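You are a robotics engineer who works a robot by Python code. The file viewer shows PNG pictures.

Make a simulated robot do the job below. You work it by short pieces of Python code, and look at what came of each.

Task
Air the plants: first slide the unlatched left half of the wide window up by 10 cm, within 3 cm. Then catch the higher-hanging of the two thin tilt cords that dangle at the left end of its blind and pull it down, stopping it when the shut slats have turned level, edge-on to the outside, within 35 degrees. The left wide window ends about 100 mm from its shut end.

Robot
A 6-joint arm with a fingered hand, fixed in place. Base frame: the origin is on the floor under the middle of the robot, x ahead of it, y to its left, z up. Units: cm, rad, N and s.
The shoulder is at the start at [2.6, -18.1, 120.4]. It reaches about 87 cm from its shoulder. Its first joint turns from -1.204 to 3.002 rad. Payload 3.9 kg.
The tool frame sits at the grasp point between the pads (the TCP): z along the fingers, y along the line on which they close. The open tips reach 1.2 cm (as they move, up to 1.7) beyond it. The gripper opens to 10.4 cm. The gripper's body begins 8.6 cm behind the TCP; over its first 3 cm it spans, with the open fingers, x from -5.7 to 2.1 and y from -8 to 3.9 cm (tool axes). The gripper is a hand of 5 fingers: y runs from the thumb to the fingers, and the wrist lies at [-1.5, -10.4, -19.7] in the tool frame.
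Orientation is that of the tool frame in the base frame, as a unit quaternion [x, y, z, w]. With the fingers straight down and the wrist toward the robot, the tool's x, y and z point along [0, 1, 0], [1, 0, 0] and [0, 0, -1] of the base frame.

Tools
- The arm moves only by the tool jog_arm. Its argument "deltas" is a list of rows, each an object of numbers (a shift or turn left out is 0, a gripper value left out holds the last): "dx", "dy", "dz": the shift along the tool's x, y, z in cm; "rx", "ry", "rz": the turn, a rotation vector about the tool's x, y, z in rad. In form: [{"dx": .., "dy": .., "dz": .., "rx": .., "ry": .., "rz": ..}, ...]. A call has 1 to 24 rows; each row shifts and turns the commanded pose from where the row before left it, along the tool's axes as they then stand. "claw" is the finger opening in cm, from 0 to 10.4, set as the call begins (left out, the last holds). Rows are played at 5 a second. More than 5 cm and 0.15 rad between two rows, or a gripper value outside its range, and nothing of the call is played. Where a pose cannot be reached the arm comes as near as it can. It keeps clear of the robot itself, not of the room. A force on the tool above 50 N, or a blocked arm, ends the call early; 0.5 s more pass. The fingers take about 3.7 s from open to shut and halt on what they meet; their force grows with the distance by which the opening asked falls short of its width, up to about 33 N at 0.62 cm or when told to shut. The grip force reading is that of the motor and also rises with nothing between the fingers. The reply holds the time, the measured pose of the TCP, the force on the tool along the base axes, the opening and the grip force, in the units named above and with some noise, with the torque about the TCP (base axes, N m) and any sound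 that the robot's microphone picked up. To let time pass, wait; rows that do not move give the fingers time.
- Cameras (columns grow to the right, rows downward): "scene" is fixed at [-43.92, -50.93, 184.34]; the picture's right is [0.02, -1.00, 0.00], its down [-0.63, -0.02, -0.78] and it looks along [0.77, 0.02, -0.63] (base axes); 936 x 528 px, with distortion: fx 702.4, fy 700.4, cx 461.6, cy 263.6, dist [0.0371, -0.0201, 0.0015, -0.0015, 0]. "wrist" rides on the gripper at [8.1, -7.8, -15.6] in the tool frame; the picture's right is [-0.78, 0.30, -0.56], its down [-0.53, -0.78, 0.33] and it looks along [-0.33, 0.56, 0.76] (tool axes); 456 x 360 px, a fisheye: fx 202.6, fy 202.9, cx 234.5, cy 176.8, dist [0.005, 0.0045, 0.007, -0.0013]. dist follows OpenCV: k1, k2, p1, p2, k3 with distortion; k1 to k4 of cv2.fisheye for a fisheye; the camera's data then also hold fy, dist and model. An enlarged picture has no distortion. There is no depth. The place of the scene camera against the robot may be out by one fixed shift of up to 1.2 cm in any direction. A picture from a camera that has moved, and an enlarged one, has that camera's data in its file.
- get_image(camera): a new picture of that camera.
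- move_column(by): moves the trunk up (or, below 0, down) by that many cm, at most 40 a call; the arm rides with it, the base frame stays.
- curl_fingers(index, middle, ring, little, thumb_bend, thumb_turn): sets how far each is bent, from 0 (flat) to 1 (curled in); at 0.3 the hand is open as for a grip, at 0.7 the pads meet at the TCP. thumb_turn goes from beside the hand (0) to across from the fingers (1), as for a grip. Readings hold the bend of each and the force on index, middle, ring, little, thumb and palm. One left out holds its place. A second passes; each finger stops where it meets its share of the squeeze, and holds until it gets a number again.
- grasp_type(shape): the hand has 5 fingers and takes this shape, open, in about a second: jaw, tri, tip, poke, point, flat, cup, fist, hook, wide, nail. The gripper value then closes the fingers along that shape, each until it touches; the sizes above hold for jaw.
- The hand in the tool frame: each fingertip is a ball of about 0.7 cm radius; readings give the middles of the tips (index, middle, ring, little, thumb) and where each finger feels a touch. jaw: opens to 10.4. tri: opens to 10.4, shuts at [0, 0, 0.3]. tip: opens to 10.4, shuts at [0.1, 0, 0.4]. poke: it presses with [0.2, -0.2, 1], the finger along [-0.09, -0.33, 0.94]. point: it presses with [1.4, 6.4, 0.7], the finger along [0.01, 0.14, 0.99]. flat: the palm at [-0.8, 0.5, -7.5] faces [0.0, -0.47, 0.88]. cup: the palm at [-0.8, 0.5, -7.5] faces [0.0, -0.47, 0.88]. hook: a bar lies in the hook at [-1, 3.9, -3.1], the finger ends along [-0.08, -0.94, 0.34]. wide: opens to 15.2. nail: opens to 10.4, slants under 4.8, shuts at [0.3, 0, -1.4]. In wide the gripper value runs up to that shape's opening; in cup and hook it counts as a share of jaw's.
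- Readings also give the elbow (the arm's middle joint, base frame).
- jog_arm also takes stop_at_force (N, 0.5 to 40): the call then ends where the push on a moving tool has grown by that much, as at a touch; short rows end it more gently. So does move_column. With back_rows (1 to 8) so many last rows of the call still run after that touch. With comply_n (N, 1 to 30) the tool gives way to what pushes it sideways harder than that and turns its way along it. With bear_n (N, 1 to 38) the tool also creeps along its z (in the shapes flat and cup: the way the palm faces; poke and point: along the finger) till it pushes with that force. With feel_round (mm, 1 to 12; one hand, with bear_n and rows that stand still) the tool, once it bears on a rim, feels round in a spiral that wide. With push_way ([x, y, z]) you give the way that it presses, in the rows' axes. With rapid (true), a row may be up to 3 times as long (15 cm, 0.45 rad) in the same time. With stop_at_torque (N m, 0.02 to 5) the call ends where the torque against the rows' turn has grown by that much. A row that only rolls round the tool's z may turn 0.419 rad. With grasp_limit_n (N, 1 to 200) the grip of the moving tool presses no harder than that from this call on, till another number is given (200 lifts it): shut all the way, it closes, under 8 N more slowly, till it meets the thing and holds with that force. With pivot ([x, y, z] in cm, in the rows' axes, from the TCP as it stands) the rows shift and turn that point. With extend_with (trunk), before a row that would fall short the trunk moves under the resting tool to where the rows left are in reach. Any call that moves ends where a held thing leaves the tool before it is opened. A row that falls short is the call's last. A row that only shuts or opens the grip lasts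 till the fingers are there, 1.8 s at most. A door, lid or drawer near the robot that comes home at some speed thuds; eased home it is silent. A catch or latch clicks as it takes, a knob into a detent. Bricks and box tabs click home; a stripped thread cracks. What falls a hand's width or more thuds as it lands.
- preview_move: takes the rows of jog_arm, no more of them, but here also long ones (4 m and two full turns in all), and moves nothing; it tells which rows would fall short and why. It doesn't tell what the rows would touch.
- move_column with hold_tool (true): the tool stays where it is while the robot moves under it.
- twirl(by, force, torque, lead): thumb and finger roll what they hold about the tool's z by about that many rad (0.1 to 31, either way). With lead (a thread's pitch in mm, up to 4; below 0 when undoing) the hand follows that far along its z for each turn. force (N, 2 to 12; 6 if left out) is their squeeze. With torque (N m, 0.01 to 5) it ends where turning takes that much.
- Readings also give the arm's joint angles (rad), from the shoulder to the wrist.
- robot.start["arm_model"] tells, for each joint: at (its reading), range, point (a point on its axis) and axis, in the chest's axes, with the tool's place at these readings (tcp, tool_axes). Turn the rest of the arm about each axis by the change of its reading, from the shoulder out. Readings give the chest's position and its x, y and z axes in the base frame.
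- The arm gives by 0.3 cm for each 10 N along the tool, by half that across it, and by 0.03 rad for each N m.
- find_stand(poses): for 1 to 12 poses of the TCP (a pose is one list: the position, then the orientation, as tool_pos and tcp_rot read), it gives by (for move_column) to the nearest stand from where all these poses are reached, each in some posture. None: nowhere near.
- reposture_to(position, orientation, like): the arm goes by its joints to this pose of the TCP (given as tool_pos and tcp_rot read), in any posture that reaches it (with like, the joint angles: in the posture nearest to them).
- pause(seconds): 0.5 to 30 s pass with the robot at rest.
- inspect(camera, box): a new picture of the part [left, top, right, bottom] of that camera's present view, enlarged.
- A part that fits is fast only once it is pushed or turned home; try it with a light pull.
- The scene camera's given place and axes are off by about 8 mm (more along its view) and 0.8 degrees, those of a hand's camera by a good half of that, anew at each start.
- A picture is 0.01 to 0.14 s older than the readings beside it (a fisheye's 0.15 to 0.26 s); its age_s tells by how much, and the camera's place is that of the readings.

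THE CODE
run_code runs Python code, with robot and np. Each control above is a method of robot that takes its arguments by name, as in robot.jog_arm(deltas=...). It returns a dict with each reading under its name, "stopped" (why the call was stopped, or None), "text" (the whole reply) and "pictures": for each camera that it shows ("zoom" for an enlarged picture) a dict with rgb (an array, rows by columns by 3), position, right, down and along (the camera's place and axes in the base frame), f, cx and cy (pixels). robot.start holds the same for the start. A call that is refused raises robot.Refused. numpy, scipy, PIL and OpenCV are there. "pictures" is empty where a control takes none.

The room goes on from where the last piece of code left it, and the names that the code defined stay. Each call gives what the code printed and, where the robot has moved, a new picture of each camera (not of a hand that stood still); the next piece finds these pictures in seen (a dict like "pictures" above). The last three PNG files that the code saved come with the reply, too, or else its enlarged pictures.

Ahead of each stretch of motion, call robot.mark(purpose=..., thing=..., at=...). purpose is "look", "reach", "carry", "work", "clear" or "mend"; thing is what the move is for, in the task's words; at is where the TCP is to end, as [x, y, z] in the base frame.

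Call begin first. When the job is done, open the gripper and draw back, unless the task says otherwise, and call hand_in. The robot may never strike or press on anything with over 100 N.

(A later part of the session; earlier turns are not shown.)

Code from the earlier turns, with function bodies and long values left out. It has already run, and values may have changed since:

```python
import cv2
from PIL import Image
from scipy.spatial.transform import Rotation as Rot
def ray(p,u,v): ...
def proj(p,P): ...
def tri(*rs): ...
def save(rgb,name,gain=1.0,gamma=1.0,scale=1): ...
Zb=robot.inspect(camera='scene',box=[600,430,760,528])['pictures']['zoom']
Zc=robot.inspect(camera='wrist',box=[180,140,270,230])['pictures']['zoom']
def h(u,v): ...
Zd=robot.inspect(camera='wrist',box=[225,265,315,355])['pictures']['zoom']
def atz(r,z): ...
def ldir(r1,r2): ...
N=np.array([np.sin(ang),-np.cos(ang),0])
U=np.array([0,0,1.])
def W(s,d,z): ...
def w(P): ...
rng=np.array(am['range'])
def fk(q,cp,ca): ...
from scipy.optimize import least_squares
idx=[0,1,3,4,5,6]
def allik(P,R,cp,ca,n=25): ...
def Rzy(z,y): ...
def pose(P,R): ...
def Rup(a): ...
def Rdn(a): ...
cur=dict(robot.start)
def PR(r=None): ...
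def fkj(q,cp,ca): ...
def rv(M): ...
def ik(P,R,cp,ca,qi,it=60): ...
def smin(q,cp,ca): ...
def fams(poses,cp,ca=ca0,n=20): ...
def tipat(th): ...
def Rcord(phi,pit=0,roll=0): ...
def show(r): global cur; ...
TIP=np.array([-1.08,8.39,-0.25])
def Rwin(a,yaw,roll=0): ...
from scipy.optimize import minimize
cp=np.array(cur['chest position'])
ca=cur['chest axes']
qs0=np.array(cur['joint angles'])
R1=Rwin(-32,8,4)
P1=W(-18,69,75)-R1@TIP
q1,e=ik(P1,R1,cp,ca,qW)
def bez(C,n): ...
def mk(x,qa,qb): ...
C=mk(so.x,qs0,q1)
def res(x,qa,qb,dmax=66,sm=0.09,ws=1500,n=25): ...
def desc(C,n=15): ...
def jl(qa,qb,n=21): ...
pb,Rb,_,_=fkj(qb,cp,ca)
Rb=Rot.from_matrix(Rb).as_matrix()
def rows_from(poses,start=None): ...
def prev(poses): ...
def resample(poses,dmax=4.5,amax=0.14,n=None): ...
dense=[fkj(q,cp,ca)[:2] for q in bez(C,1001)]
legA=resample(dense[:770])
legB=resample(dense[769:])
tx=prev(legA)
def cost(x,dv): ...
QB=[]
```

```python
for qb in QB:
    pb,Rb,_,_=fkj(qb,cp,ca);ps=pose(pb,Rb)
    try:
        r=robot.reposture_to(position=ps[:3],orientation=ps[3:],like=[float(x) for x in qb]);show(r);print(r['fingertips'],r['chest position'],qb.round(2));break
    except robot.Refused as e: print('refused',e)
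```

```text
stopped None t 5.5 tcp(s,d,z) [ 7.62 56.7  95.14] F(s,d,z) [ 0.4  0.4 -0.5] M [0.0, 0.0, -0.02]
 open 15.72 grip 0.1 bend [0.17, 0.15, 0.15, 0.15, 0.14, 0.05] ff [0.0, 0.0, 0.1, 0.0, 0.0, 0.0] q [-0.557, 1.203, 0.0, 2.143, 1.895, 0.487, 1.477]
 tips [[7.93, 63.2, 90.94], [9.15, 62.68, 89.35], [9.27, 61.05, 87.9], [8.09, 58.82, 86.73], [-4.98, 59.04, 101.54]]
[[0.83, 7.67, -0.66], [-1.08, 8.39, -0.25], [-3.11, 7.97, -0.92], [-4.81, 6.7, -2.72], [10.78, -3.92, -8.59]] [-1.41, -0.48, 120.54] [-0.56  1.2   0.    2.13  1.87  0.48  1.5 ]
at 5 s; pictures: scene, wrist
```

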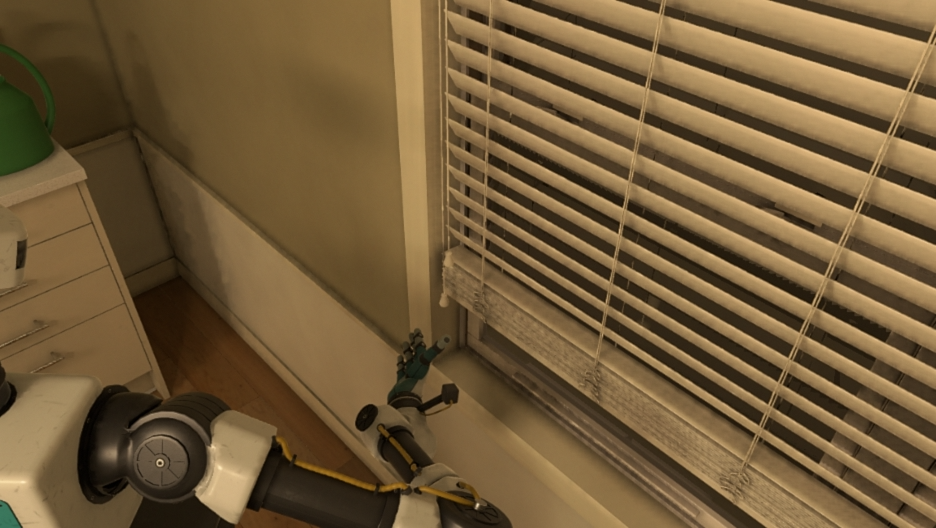

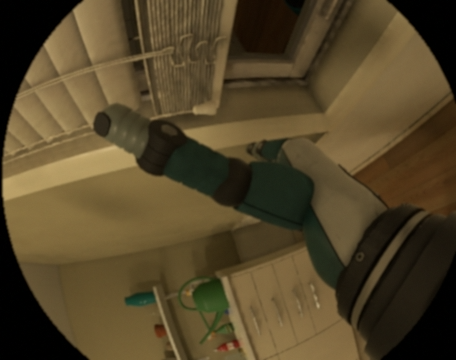

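```python
stateA=dict(cur)
A1=robot.inspect(camera='wrist',box=[280,0,380,130])['pictures']['zoom'];save(A1['rgb'],'a.png',1.7,0.8,2)
A2=robot.inspect(camera='wrist',box=[130,25,235,130])['pictures']['zoom'];save(A2['rgb'],'b.png',1.6,0.8,2)
A3=robot.inspect(camera='scene',box=[385,240,545,410])['pictures']['zoom'];save(A3['rgb'],'c.png',1.5,0.8,1.5)
```

```text
at 5 s; pictures: a.png, b.png, c.png
```

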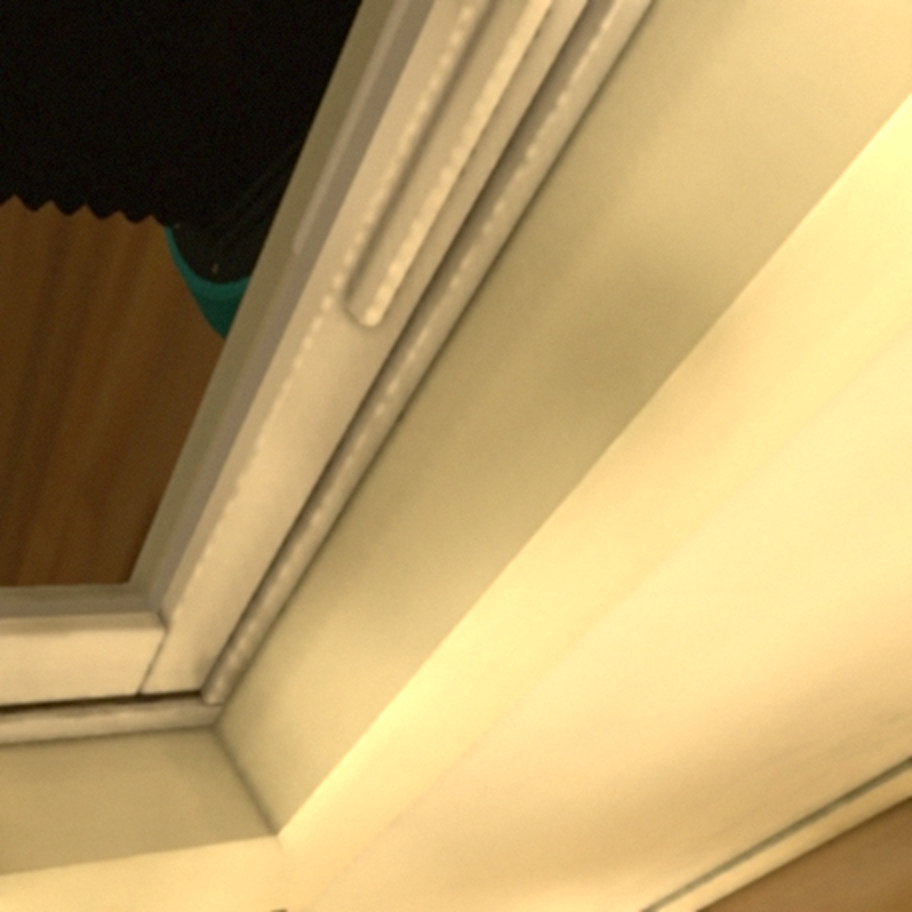

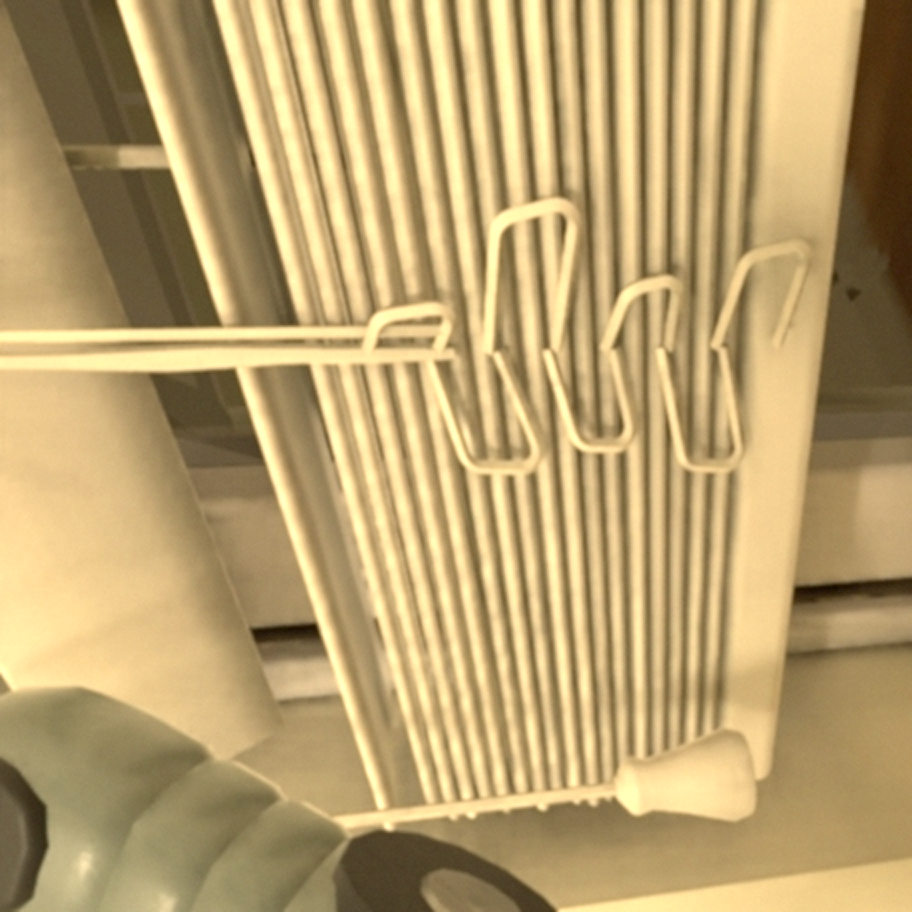

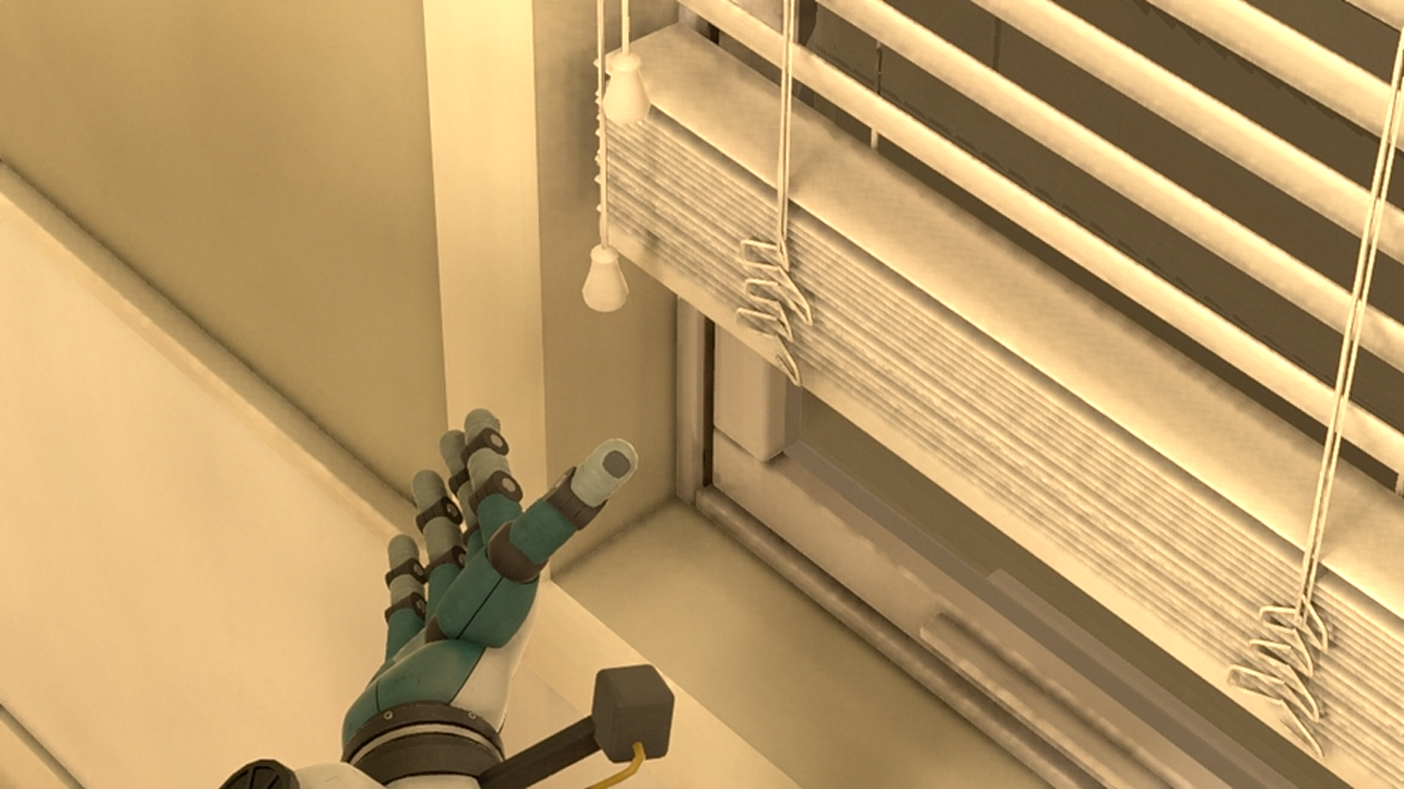

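```python
def sc(u,v,k): return ((u+.5)/k-.5,(v+.5)/k-.5)
pA,RA=PR(stateA);tipsA=np.array(stateA['fingertips'])@RA.T+pA
print((proj(A3,tipsA)*1.5).round())
OBS=[]
def add(name,pic,kind,u,v,k=1,sg=1.0): OBS.append((name,pic,kind,sc(u,v,k),sg))
for nm,a3,a1,zc in [('corner',(675,496),(216,726),(245,430)),('sillc',(551,579),(279,835),(74,466)),('stile',(764,461),(165,630),(368,500)),('stileL',(714,428),(139,693),(331,424)),('barLf',(921,629),(366,321),(407,790)),('barLb',(941,613),(346,302),(437,775)),('flip',(698,490),(203,697),(277,448))]:
    add(nm,A3,'s',*a3,1.5);add(nm,A1,'w',*a1,2);add(nm,Zc,'w',*zc,2)
for nm,a3,a2,zc in [('lotop',(604,251),(622,788),(410,415)),('loop',(799,384),(805,245),(520,690))]:
    add(nm,A3,'s',*a3,1.5);add(nm,A2,'w',*a2,2);add(nm,Zc,'w',*zc,2)
add('hitop',A3,'s',625,57,1.5);add('hitop',Zc,'w',646,327,2)
add('barRf',Zb,'s',552,458);add('barRf',Zd,'w',310,376,2)
add('barRb',Zb,'s',574,436);add('barRb',Zd,'w',326,362,2)
KN=[(tipsA[i],A3,'s',sc(*uv,1.5)) for i,uv in enumerate([(481,427),(457,446),(429,486),(403,550),(612,464)])]
def corr(p,kind,x):
    q=dict(p);M=np.stack([p['right'],p['down'],p['along']],1);e=x[:6] if kind=='s' else x[6:12]
    M2=M@Rot.from_rotvec(e[3:]).as_matrix()
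    q['position']=np.array(p['position'])+M@e[:3];q['right'],q['down'],q['along']=M2.T
    return q
def ba():
    names=sorted({o[0] for o in OBS})
    X0=np.array([tri(*[ray(o[1],*o[3]) for o in OBS if o[0]==n])[0] for n in names])
    def f(x):
        X=x[12:].reshape(-1,3);o=list(x[:12]/np.array([.8,.8,1,.012,.012,.012,.3,.3,.4,.007,.007,.007]))
        for n,p,k,uv,sg in OBS:
            o+=list((proj(corr(p,k,x),X[names.index(n)])[0]-uv)/p['f']/(.0007 if k=='s' else .003)/sg)
        for P,p,k,uv in KN:
            o+=list((proj(corr(p,k,x),P)[0]-uv)/p['f']/(.0018 if k=='s' else .007))
        return np.array(o)
    s=least_squares(f,np.r_[np.zeros(12),X0.ravel()])
    print('cost',round(s.cost,1),s.x[:12].round(3))
    return s.x[:12],dict(zip(names,s.x[12:].reshape(-1,3)))
XC,PT=ba()
for n in PT: print(n,w(PT[n]).round(2))
```

```text
[[458. 428.]
 [430. 446.]
 [400. 489.]
 [377. 552.]
 [589. 459.]]
cost 8.1 [-0.2   -0.151 -0.185 -0.001 -0.006 -0.003 -0.084  0.232  0.039  0.01
 -0.006  0.002]
barLb [-1.63 81.39 73.78]
barLf [-1.72 79.93 73.91]
barRb [-45.32  81.57  73.62]
barRf [-45.29  80.27  73.7 ]
corner [14.97 80.31 69.49]
flip [13.27 80.45 71.21]
hitop [  6.72  70.28 106.97]
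loop [-7.000e-02  7.347e+01  9.221e+01]
lotop [ 8.04 70.21 96.23]
sillc [14.73 72.11 69.91]
stile [ 9.78 81.3  75.1 ]
stileL [13.11 81.16 74.97]
at 5 s; pictures: none, as the robot has not moved
```

```python
cp=np.array(cur['chest position']);ca=cur['chest axes']
TIP=np.array(cur['fingertips'][1])
R1=Rwin(-31,8,5)
print(w((np.array(cur['fingertips'])-TIP)@R1.T).round(2))
def curve(ctrl,Ra,Rb_,tip,n=300,rend=1.0):
    B=bez([np.array(c,float) for c in ctrl],n);r_=rv(Ra.T@Rb_);out=[]
    for k,u in enumerate(np.linspace(0,1,n)):
        R=Ra@Rot.from_rotvec(r_*min(1,u/rend)).as_matrix();out.append((W(*B[k])-R@tip,R))
    return out
def check(poses,hp=None):
    q=np.array(cur['joint angles']);hp=np.array(cur['fingertips']) if hp is None else hp
    for P,R in poses:
        q,e=ik(P,R,np.array(cur['chest position']),cur['chest axes'],q);H=w(hp@R.T+P)
        print(w(P).round(1),'maxd',H[H[:,1].argmax()].round(1),q.round(2),round(e,2),round(smin(q,np.array(cur['chest position']),cur['chest axes']),2))
p,R=PR()
leg=resample(curve([w(p+R@TIP),(-2,63,80),(-18,64,74.5),(-18,74,73.3)],R,R1,TIP,rend=.85),4.2,.13)
check(leg);tx=prev(leg);print(tx)
if tx.startswith('every'):
    r=robot.jog_arm(deltas=rows_from(leg));show(r)
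```

```text
[[ -2.02  -0.45   0.23]
 [  0.     0.     0.  ]
 [  1.89  -1.07   0.18]
 [  3.25  -3.48   0.46]
 [-14.12 -11.71   5.05]]
[ 4.7 57.  93. ] maxd [ 4.8 63.3 88.5] [-0.59  1.07  0.    2.09  1.74  0.51  1.62] 0.0 0.17
[ 1.7 57.3 91.1] maxd [ 1.6 63.4 86.2] [-0.62  0.98  0.    2.05  1.64  0.56  1.74] 0.0 0.17
[-1.5 57.8 89.3] maxd [-1.7 63.6 84.1] [-0.64  0.92  0.    2.    1.57  0.61  1.86] 0.0 0.17
[-4.6 58.4 87.7] maxd [-4.9 63.9 82.2] [-0.65  0.87  0.    1.95  1.54  0.66  1.97] 0.0 0.18
[-7.8 59.2 86.2] maxd [-8.1 64.3 80.4] [-0.66  0.84  0.    1.9   1.56  0.71  2.06] 0.0 0.2
[-10.6  60.1  84.9] maxd [-10.9  64.9  78.9] [-0.66  0.83  0.    1.86  1.6   0.76  2.13] 0.0 0.21
[-13.4  61.3  83.7] maxd [-11.6  65.8  76.8] [-0.65  0.84  0.    1.82  1.67  0.79  2.19] 0.0 0.22
[-15.8  62.7  82.7] maxd [-13.9  67.   75.7] [-0.63  0.85  0.    1.78  1.77  0.82  2.24] 0.0 0.24
[-17.8  64.3  81.9] maxd [-15.7  68.4  74.8] [-0.59  0.87  0.    1.74  1.89  0.84  2.28] 0.0 0.25
[-19.4  66.4  81.2] maxd [-17.1  70.3  74.1] [-0.54  0.9   0.    1.69  2.01  0.83  2.29] 0.0 0.26
[-20.3  70.1  80.4] maxd [-18.   74.   73.3] [-0.43  0.87  0.    1.54  1.96  0.72  2.35] 0.0 0.23
every row is in reach
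fingertips at the last pose, as now bent (base frame): [[37.2, -66.6, 73.8], [38.9, -65.4, 73.4], [39.5, -63.5, 73.6], [38.9, -60.7, 73.9], [20.6, -67.0, 78.6]]
stopped None t 8.6 tcp(s,d,z) [-20.39  70.06  80.55] F(s,d,z) [-0.7 -0.3  0.4] M [-0.01, -0.01, -0.01]
 open 15.73 grip 0.1 bend [0.16, 0.15, 0.15, 0.15, 0.14, 0.05] ff [0.0, 0.0, 0.1, 0.0, 0.1, 0.0] q [-0.449, 0.892, 0.0, 1.569, 1.988, 0.737, 2.33]
 tips [[-20.16, 73.51, 73.62], [-18.14, 73.96, 73.39], [-16.24, 72.9, 73.57], [-14.88, 70.5, 73.85], [-32.21, 62.22, 78.48]]
  joints allow a turn about the tool's z of [0.349, -1.571]
at 9 s; pictures: scene, wrist
```

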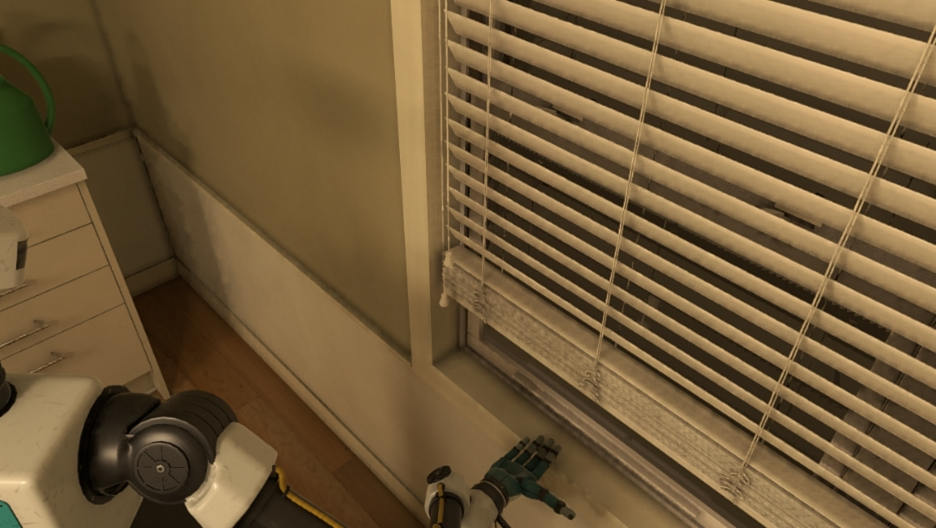

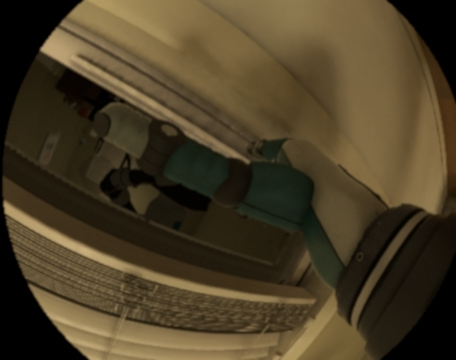

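```python
stateB=dict(cur)
B1=robot.inspect(camera='wrist',box=[190,95,290,195])['pictures']['zoom']
B2=robot.inspect(camera='wrist',box=[50,15,130,95])['pictures']['zoom']
B3=robot.inspect(camera='scene',box=[470,385,660,525])['pictures']['zoom']
def overlay(pic,kind,name,lines=(),dots=(),gain=1.7,k=2):
    a=(np.clip((pic['rgb']/255.)**.8*gain,0,1)*255).astype(np.uint8);a=cv2.resize(a,None,fx=k,fy=k,interpolation=cv2.INTER_CUBIC)
    c=corr(pic,kind,XC)
    for (d,z),col in lines:
        Pp=np.array([W(s,d,z) for s in np.arange(-60,14,1.5)]);Pp=Pp[(Pp-c['position'])@c['along']>1]
        for u,v in (proj(c,Pp)+.5)*k-.5:
            if abs(u)<5000 and abs(v)<5000: cv2.circle(a,(int(round(u)),int(round(v))),1,col,-1)
    for P in dots:
        u,v=(proj(c,P)[0]+.5)*k-.5
        if abs(u)<5000 and abs(v)<5000: cv2.circle(a,(int(round(u)),int(round(v))),2,(255,0,0),-1)
    Image.fromarray(a).save(name)
LN=[((80,73.8),(255,0,0)),((80,73.2),(0,160,255)),((80.45,71.1),(0,255,0)),((80.4,69.7),(255,0,255)),((72.1,69.8),(255,255,0))]
p,R=PR();tipsB=np.array(cur['fingertips'])@R.T+p
overlay(B1,'w','a.png',LN,tipsB);overlay(B2,'w','b.png',LN,[PT['barRf'],PT['barRb']]);overlay(B3,'s','c.png',(),tipsB,1.5,1.5)
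print(w(B1['position']))
```

```text
[-30.79303742  53.9988319   78.3       ]
at 9 s; pictures: a.png, b.png, c.png
```

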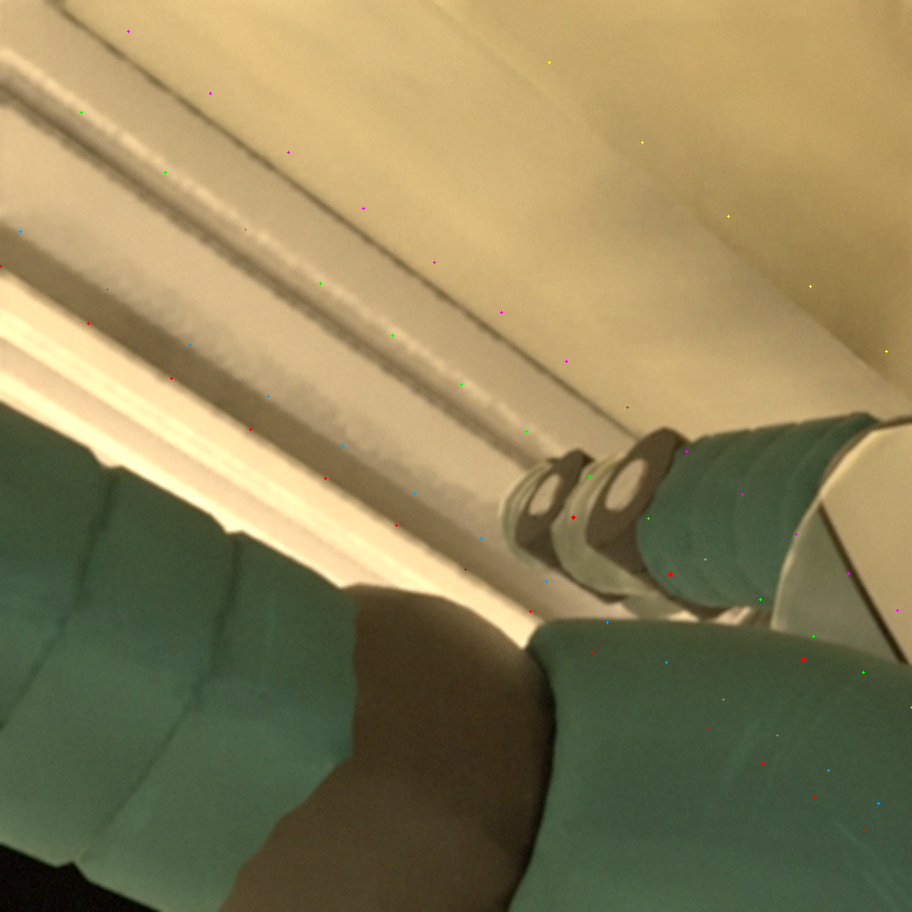

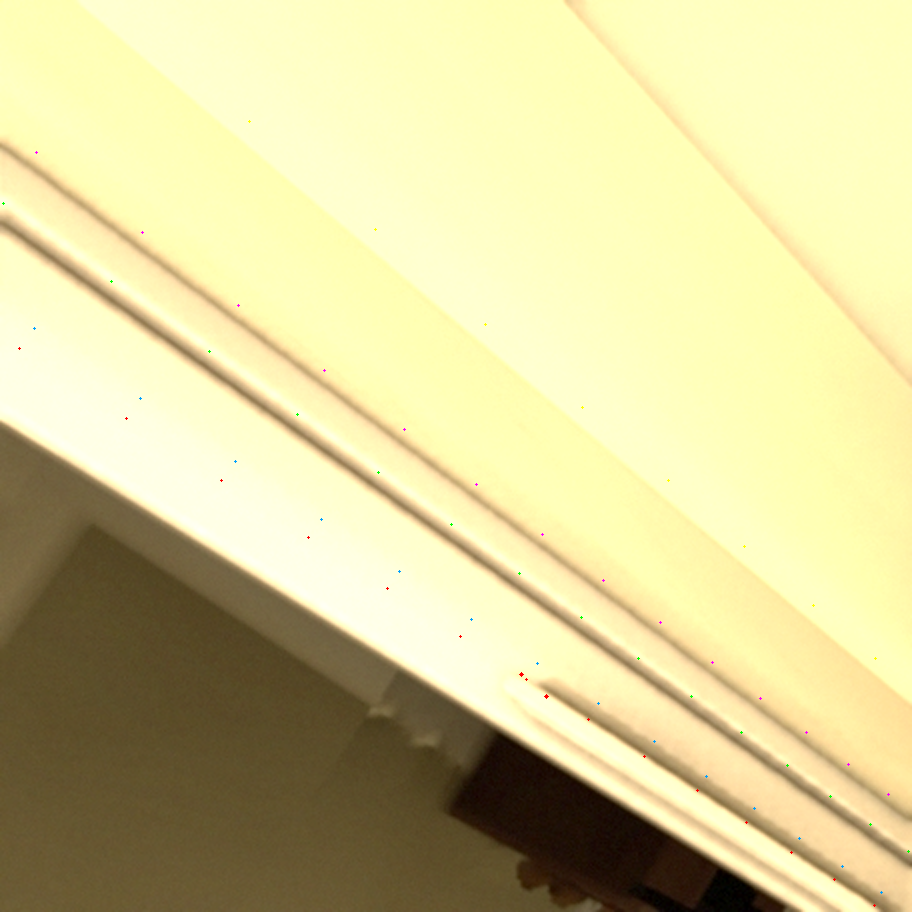

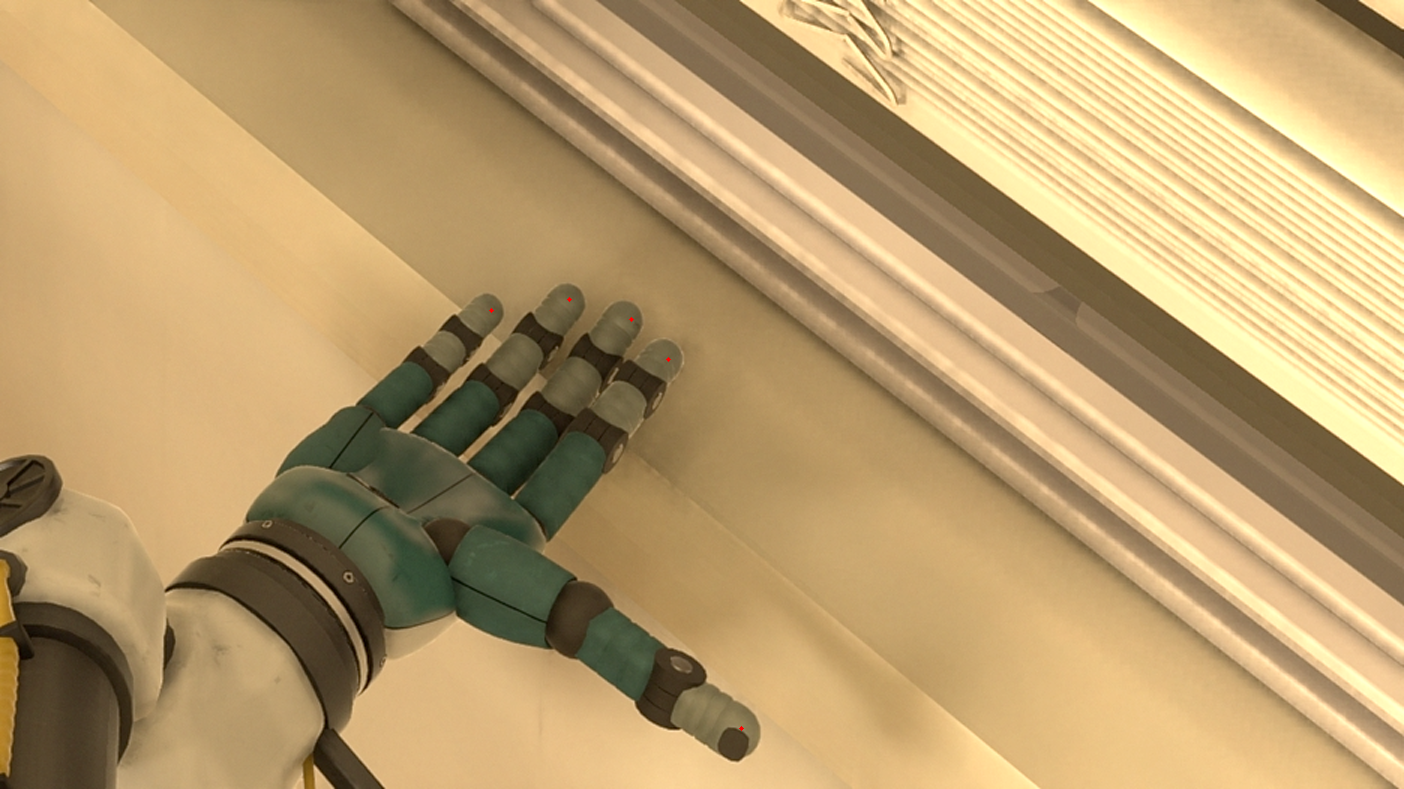

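```python
add('barRf',B2,'w',508,690,2);add('barRb',B2,'w',524,712,2,2)
add('glassR',B2,'w',93,523,2);add('glassR',Zd,'w',430,547,2)
KN+=[(tipsB[i],B3,'s',sc(*uv,1.5)) for i,uv in enumerate([(663,359),(623,321),(566,303),(486,311),(737,730)])]
KN+=[(tipsB[0],B1,'w',sc(556,517,2))]
XC,PT=ba()
for n in PT: print(n,w(PT[n]).round(2))
def atd(r,d):
    o,v=r;return w(o+v*(d-o@N)/(v@N))
cB=corr(B1,'w',XC)
for nm,uv,d in (('lip bottom',(250,425),80.0),('lip top',(220,452),80.2),('frame top',(300,290),80.7),('sill',(400,258),80.4)):
    print(nm,atd(ray(cB,*sc(*uv,2)),d).round(2))
```

```text
cost 37.1 [-0.332 -0.436 -0.074 -0.003 -0.005 -0.01   0.253  0.364 -0.111  0.012
 -0.011 -0.009]
barLb [-1.76 81.43 73.87]
barLf [-1.84 79.99 73.97]
barRb [-45.48  81.39  74.63]
barRf [-45.41  80.23  74.54]
corner [14.74 80.24 69.66]
flip [13.05 80.37 71.38]
glassR [-55.85  84.27  76.44]
hitop [  6.63  70.13 107.13]
loop [-4.000e-02  7.359e+01  9.211e+01]
lotop [ 8.08 70.18 96.16]
sillc [14.5  72.08 70.  ]
stile [ 9.64 81.28 75.2 ]
stileL [12.94 81.11 75.08]
lip bottom [-22.38  80.    73.73]
lip top [-22.53  80.2   74.33]
frame top [-22.55  80.7   71.29]
sill [-21.43  80.4   69.95]
at 9 s; pictures: none, as the robot has not moved
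```

```python
robot.mark(purpose='reach',thing='lift lip of the left half of the wide window',at=[float(x) for x in W(-18.1,80.7,72.45)-R1@TIP])
p,R=PR()
leg=[(W(-18.1,d,z)-R@TIP,R) for d,z in ((75.5,73.0),(77,72.65),(78.2,72.5),(79,72.45),(79.6,72.45),(80.0,72.45),(80.3,72.45),(80.55,72.45),(80.8,72.45),(81.0,72.45),(81.2,72.45))]
r=robot.jog_arm(deltas=rows_from(leg),stop_at_force=3.5);show(r)
C3=robot.inspect(camera='scene',box=[470,385,660,525])['pictures']['zoom'];save(C3['rgb'],'a.png',1.4,.85)
C1=robot.inspect(camera='wrist',box=[200,100,300,200])['pictures']['zoom'];save(C1['rgb'],'b.png',1.5,.8,2)
```

```text
stopped stopped in row 9: the force on the tool changed by as much as was asked; the commanded pose now lies on the row's line, as far along as the tool got t 12.3 tcp(s,d,z) [-20.38  76.52  79.71] F(s,d,z) [ 0.1 -0.5  0.7] M [0.12, 0.02, 0.07]
 open 15.79 grip 1.0 bend [0.16, 0.15, 0.15, 0.15, 0.14, 0.05] ff [0.0, 1.6, 0.0, 0.0, 0.0, 0.1] q [-0.188, 0.819, 0.0, 1.285, 1.827, 0.522, 2.405]
 tips [[-20.21, 79.92, 72.75], [-18.04, 80.38, 72.53], [-16.21, 79.32, 72.72], [-14.86, 76.9, 73.01], [-32.25, 68.75, 77.67]]
  touch [None, [-0.73, 9.0, 0.18], None, None, None]
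  joints allow a turn about the tool's z of [0.175, -1.222]
  stopped in row 9 the force on the tool changed by as much as was asked; the commanded pose now lies on the row's line, as far along as the tool got
at 12 s; pictures: scene, wrist, a.png, b.png
```

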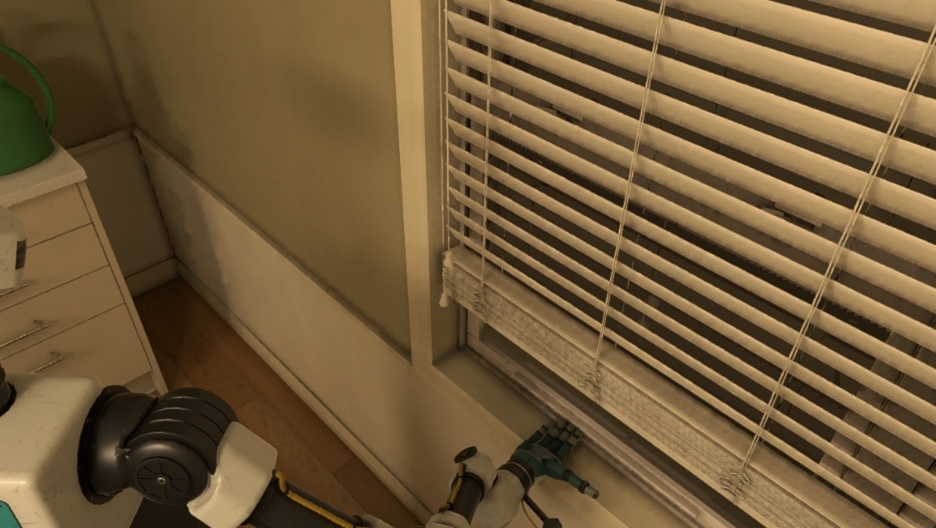

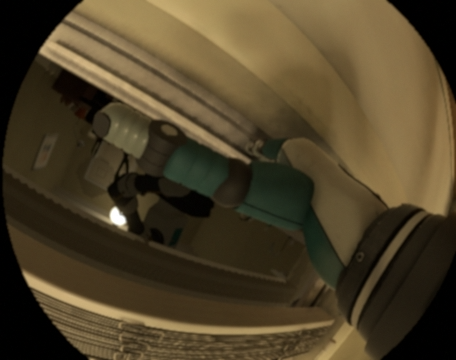

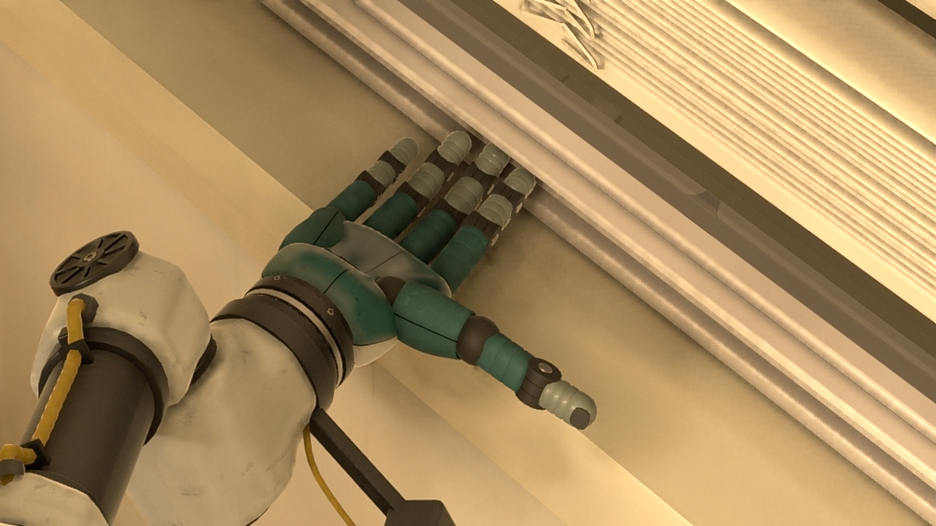

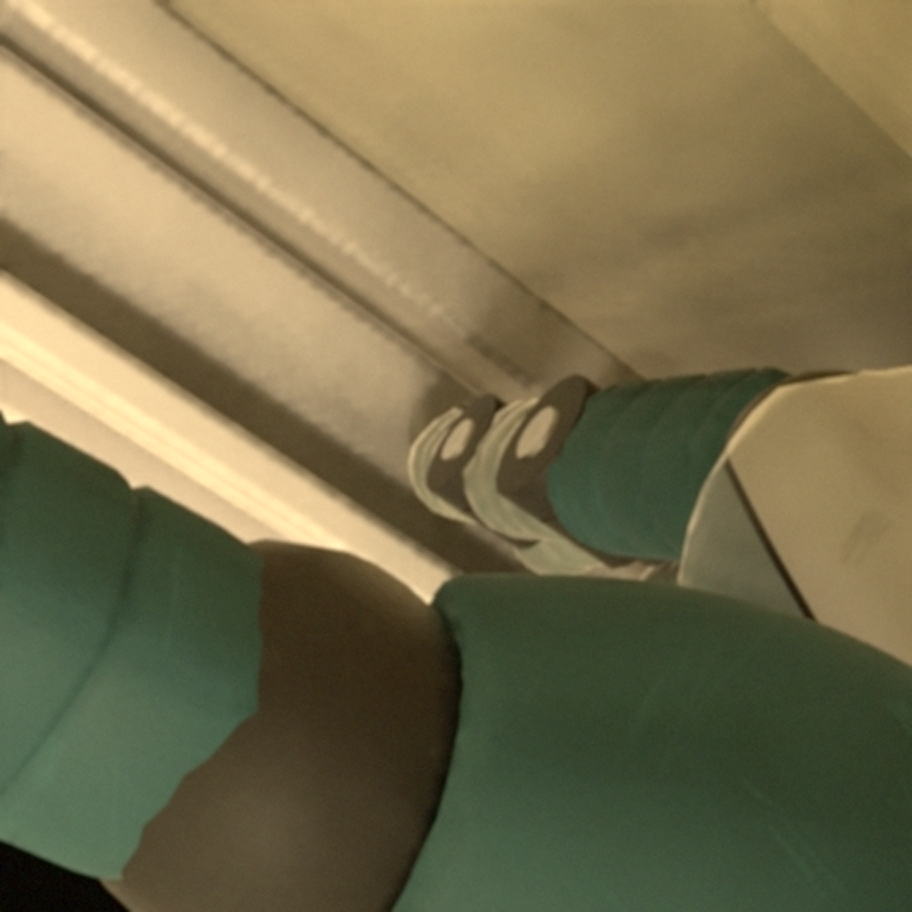

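```python
p,R=PR();tp=w(p+R@TIP);Rs=R
def yw(a): return Rot.from_rotvec(U*np.radians(a)).as_matrix()@Rs
R2=yw(9)
print(w((np.array(cur['fingertips'])-TIP)@R2.T).round(2))
robot.mark(purpose='work',thing='left half of the wide window',at=[float(x) for x in W(tp[0],80.6,83.3)-R2@TIP])
leg=[(W(tp[0],d,z)-yw(a)@TIP,yw(a)) for d,z,a in ((80.38,72.6,4.5),(80.4,72.7,9),(80.5,73.05,9),(80.6,73.5,9),(80.62,74.0,9),(80.62,74.5,9),(80.62,75,9))]
full=leg+[(W(tp[0],d,z)-R2@TIP,R2) for d,z in ((80.62,78),(80.62,81),(80.62,84),(78,82.7),(72,82.5))]
check(full);tx=prev(full);print(tx)
if tx.startswith('every'):
    r=robot.jog_arm(deltas=rows_from(leg),stop_at_force=36);show(r)
    C3=robot.inspect(camera='scene',box=[470,370,660,510])['pictures']['zoom'];save(C3['rgb'],'a.png',1.4,.85)
    C1=robot.inspect(camera='wrist',box=[200,100,300,200])['pictures']['zoom'];save(C1['rgb'],'b.png',1.5,.8,2)
```

```text
[[-2.160e+00 -1.300e-01  2.200e-01]
 [ 6.000e-02 -1.000e-02 -0.000e+00]
 [ 1.700e+00 -1.350e+00  1.800e-01]
 [ 2.650e+00 -3.950e+00  4.800e-01]
 [-1.579e+01 -9.280e+00  5.140e+00]]
[-20.7  76.7  79.8] maxd [-18.   80.4  72.6] [-0.19  0.81  0.    1.23  1.58  0.46  2.64] 0.0 0.12
[-21.   76.9  79.9] maxd [-18.   80.4  72.7] [-0.18  0.79  0.    1.15  1.27  0.44  2.93] 0.0 0.09
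[-21.   77.   80.2] maxd [-18.   80.5  73. ] [-0.19  0.81  0.    1.17  1.3   0.44  2.9 ] 0.0 0.09
[-21.   77.1  80.7] maxd [-18.   80.6  73.5] [-0.2   0.82  0.    1.19  1.35  0.44  2.87] 0.0 0.1
[-21.   77.2  81.2] maxd [-18.   80.6  74. ] [-0.22  0.84  0.    1.22  1.41  0.44  2.83] 0.0 0.1
[-21.   77.2  81.7] maxd [-18.   80.6  74.5] [-0.24  0.87  0.    1.25  1.47  0.44  2.8 ] 0.0 0.11
[-21.   77.2  82.2] maxd [-18.   80.6  75. ] [-0.26  0.89  0.    1.27  1.52  0.45  2.76] 0.0 0.11
[-21.   77.2  85.2] maxd [-18.   80.6  78. ] [-0.37  1.02  0.    1.4   1.79  0.51  2.64] 0.0 0.16
[-21.   77.2  88.2] maxd [-18.   80.6  81. ] [-0.49  1.17  0.    1.5   1.98  0.61  2.61] 0.0 0.19
[-21.   77.2  91.2] maxd [-18.   80.6  84. ] [-0.66  1.37  0.    1.58  2.13  0.76  2.67] 0.0 0.15
[-21.   74.5  89.9] maxd [-18.   78.   82.7] [-0.74  1.38  0.    1.65  2.13  0.85  2.68] 0.0 0.14
[-21.   68.5  89.7] maxd [-18.   72.   82.5] [-1.15  1.72  0.    1.83  2.3   1.36  2.87] 8.92 -0.0
every row is in reach
fingertips at the last pose, as now bent (base frame): [[36.0, -65.4, 82.6], [37.7, -64.0, 82.5], [37.9, -61.9, 82.6], [36.8, -59.3, 82.9], [19.8, -68.3, 87.6]]
stopped None t 14.2 tcp(s,d,z) [-21.21  77.09  81.24] F(s,d,z) [ -0.7  -2.5 -12.3] M [0.24, 0.57, 0.07]
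 open 16.05 grip 6.8 bend [0.11, 0.11, 0.15, 0.15, 0.14, 0.05] ff [6.4, 5.9, 1.2, 0.0, 0.0, 0.0] q [-0.281, 0.899, 0.0, 1.297, 1.585, 0.449, 2.709]
 tips [[-20.52, 80.3, 73.2], [-18.46, 80.4, 73.16], [-16.78, 79.28, 74.22], [-15.77, 76.48, 74.5], [-34.16, 71.23, 79.44]]
  touch [[0.82, 7.91, -1.22], [-1.01, 8.63, -0.32], [-2.93, 8.59, -0.43], None, None]
  joints allow a turn about the tool's z of [0.0, -1.396]
at 14 s; pictures: scene, wrist, a.png, b.png
```

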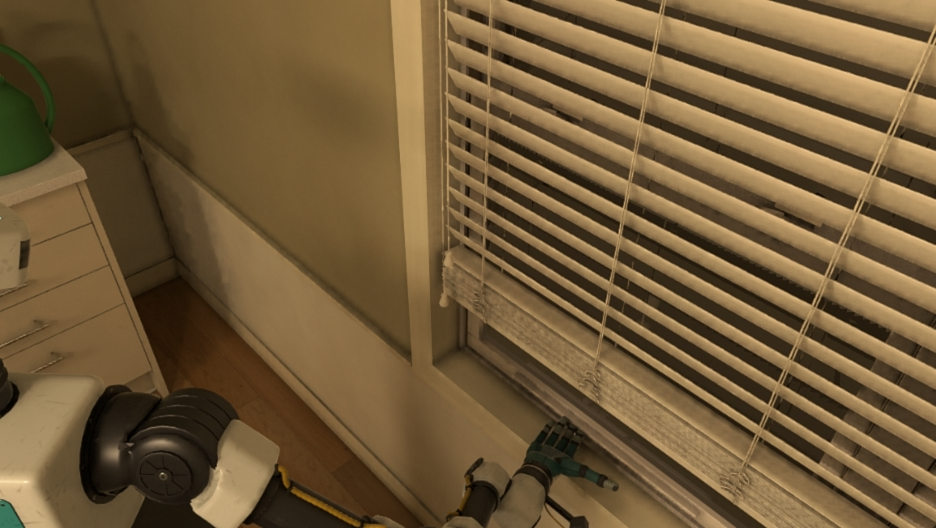

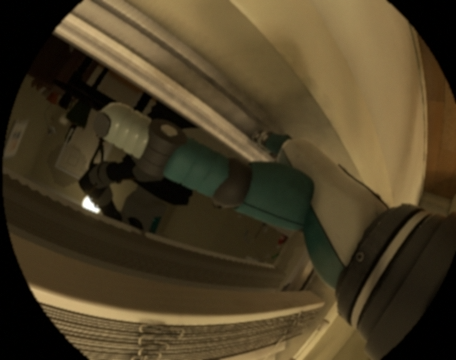

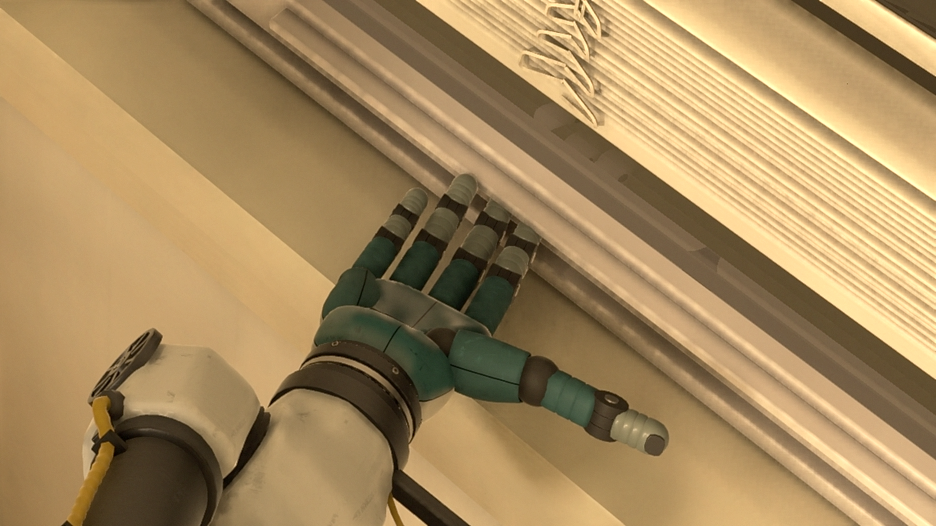

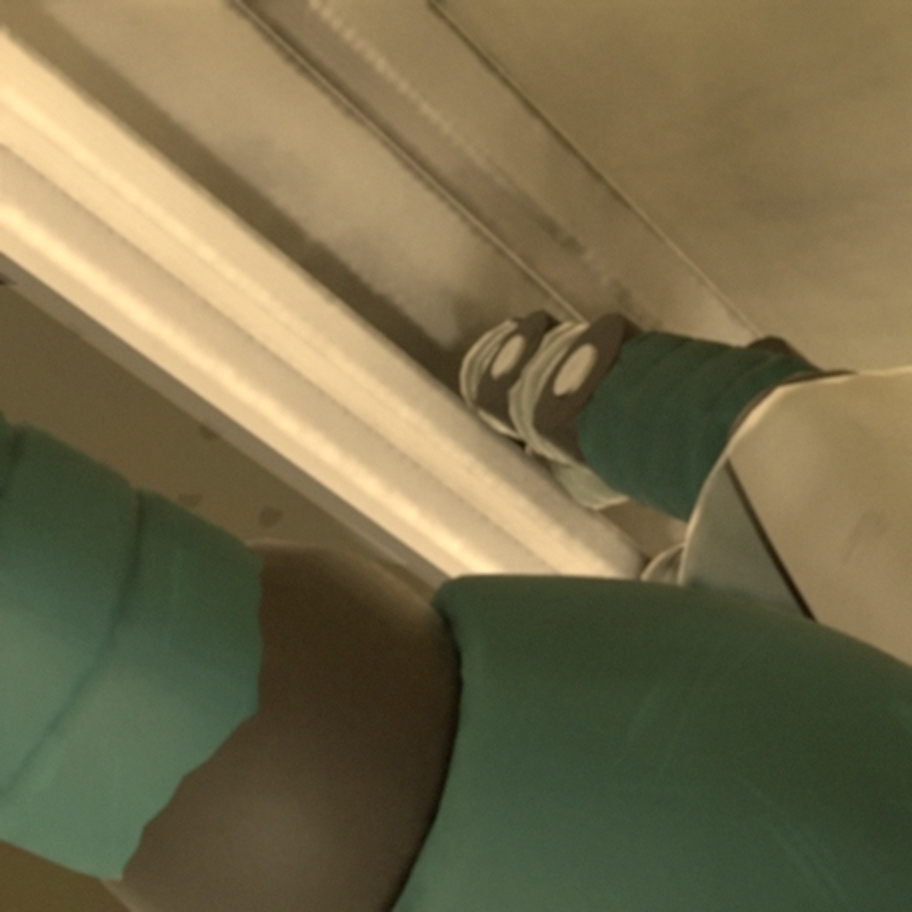

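```python
cmd=leg[-1]
r=robot.curl_fingers(index=.22,middle=.22);show(r)
print('rot err',w(rv(PR()[1]@cmd[1].T)).round(3),'pos err',w(PR()[0]-cmd[0]).round(2), r['chest position'])
C3=robot.inspect(camera='scene',box=[470,370,660,510])['pictures']['zoom'];save(C3['rgb'],'a.png',1.4,.85)
C1=robot.inspect(camera='wrist',box=[200,100,300,200])['pictures']['zoom'];save(C1['rgb'],'b.png',1.5,.8,2)
```

```text
stopped None t 15.2 tcp(s,d,z) [-21.16  77.06  81.23] F(s,d,z) [ -0.4  -4.  -13.4] M [0.28, 0.66, -0.06]
 open 15.66 grip 7.9 bend [0.18, 0.18, 0.15, 0.15, 0.14, 0.05] ff [9.1, 6.4, 0.0, 0.0, 0.1, 0.0] q [-0.288, 0.906, 0.0, 1.307, 1.611, 0.449, 2.695]
 tips [[-20.39, 80.16, 74.43], [-18.34, 80.5, 74.51], [-16.88, 79.08, 74.18], [-15.71, 76.43, 74.5], [-34.11, 71.19, 79.42]]
  mean force [-2.9, 1.49, -14.63]
  touch [[0.75, 6.78, -0.58], [-0.97, 7.82, 0.34], None, None, None]
rot err [ 0.023 -0.008 -0.001] pos err [-0.21 -0.09 -0.95] [-1.3, -0.75, 120.48]
at 15 s; pictures: scene, wrist, a.png, b.png
```

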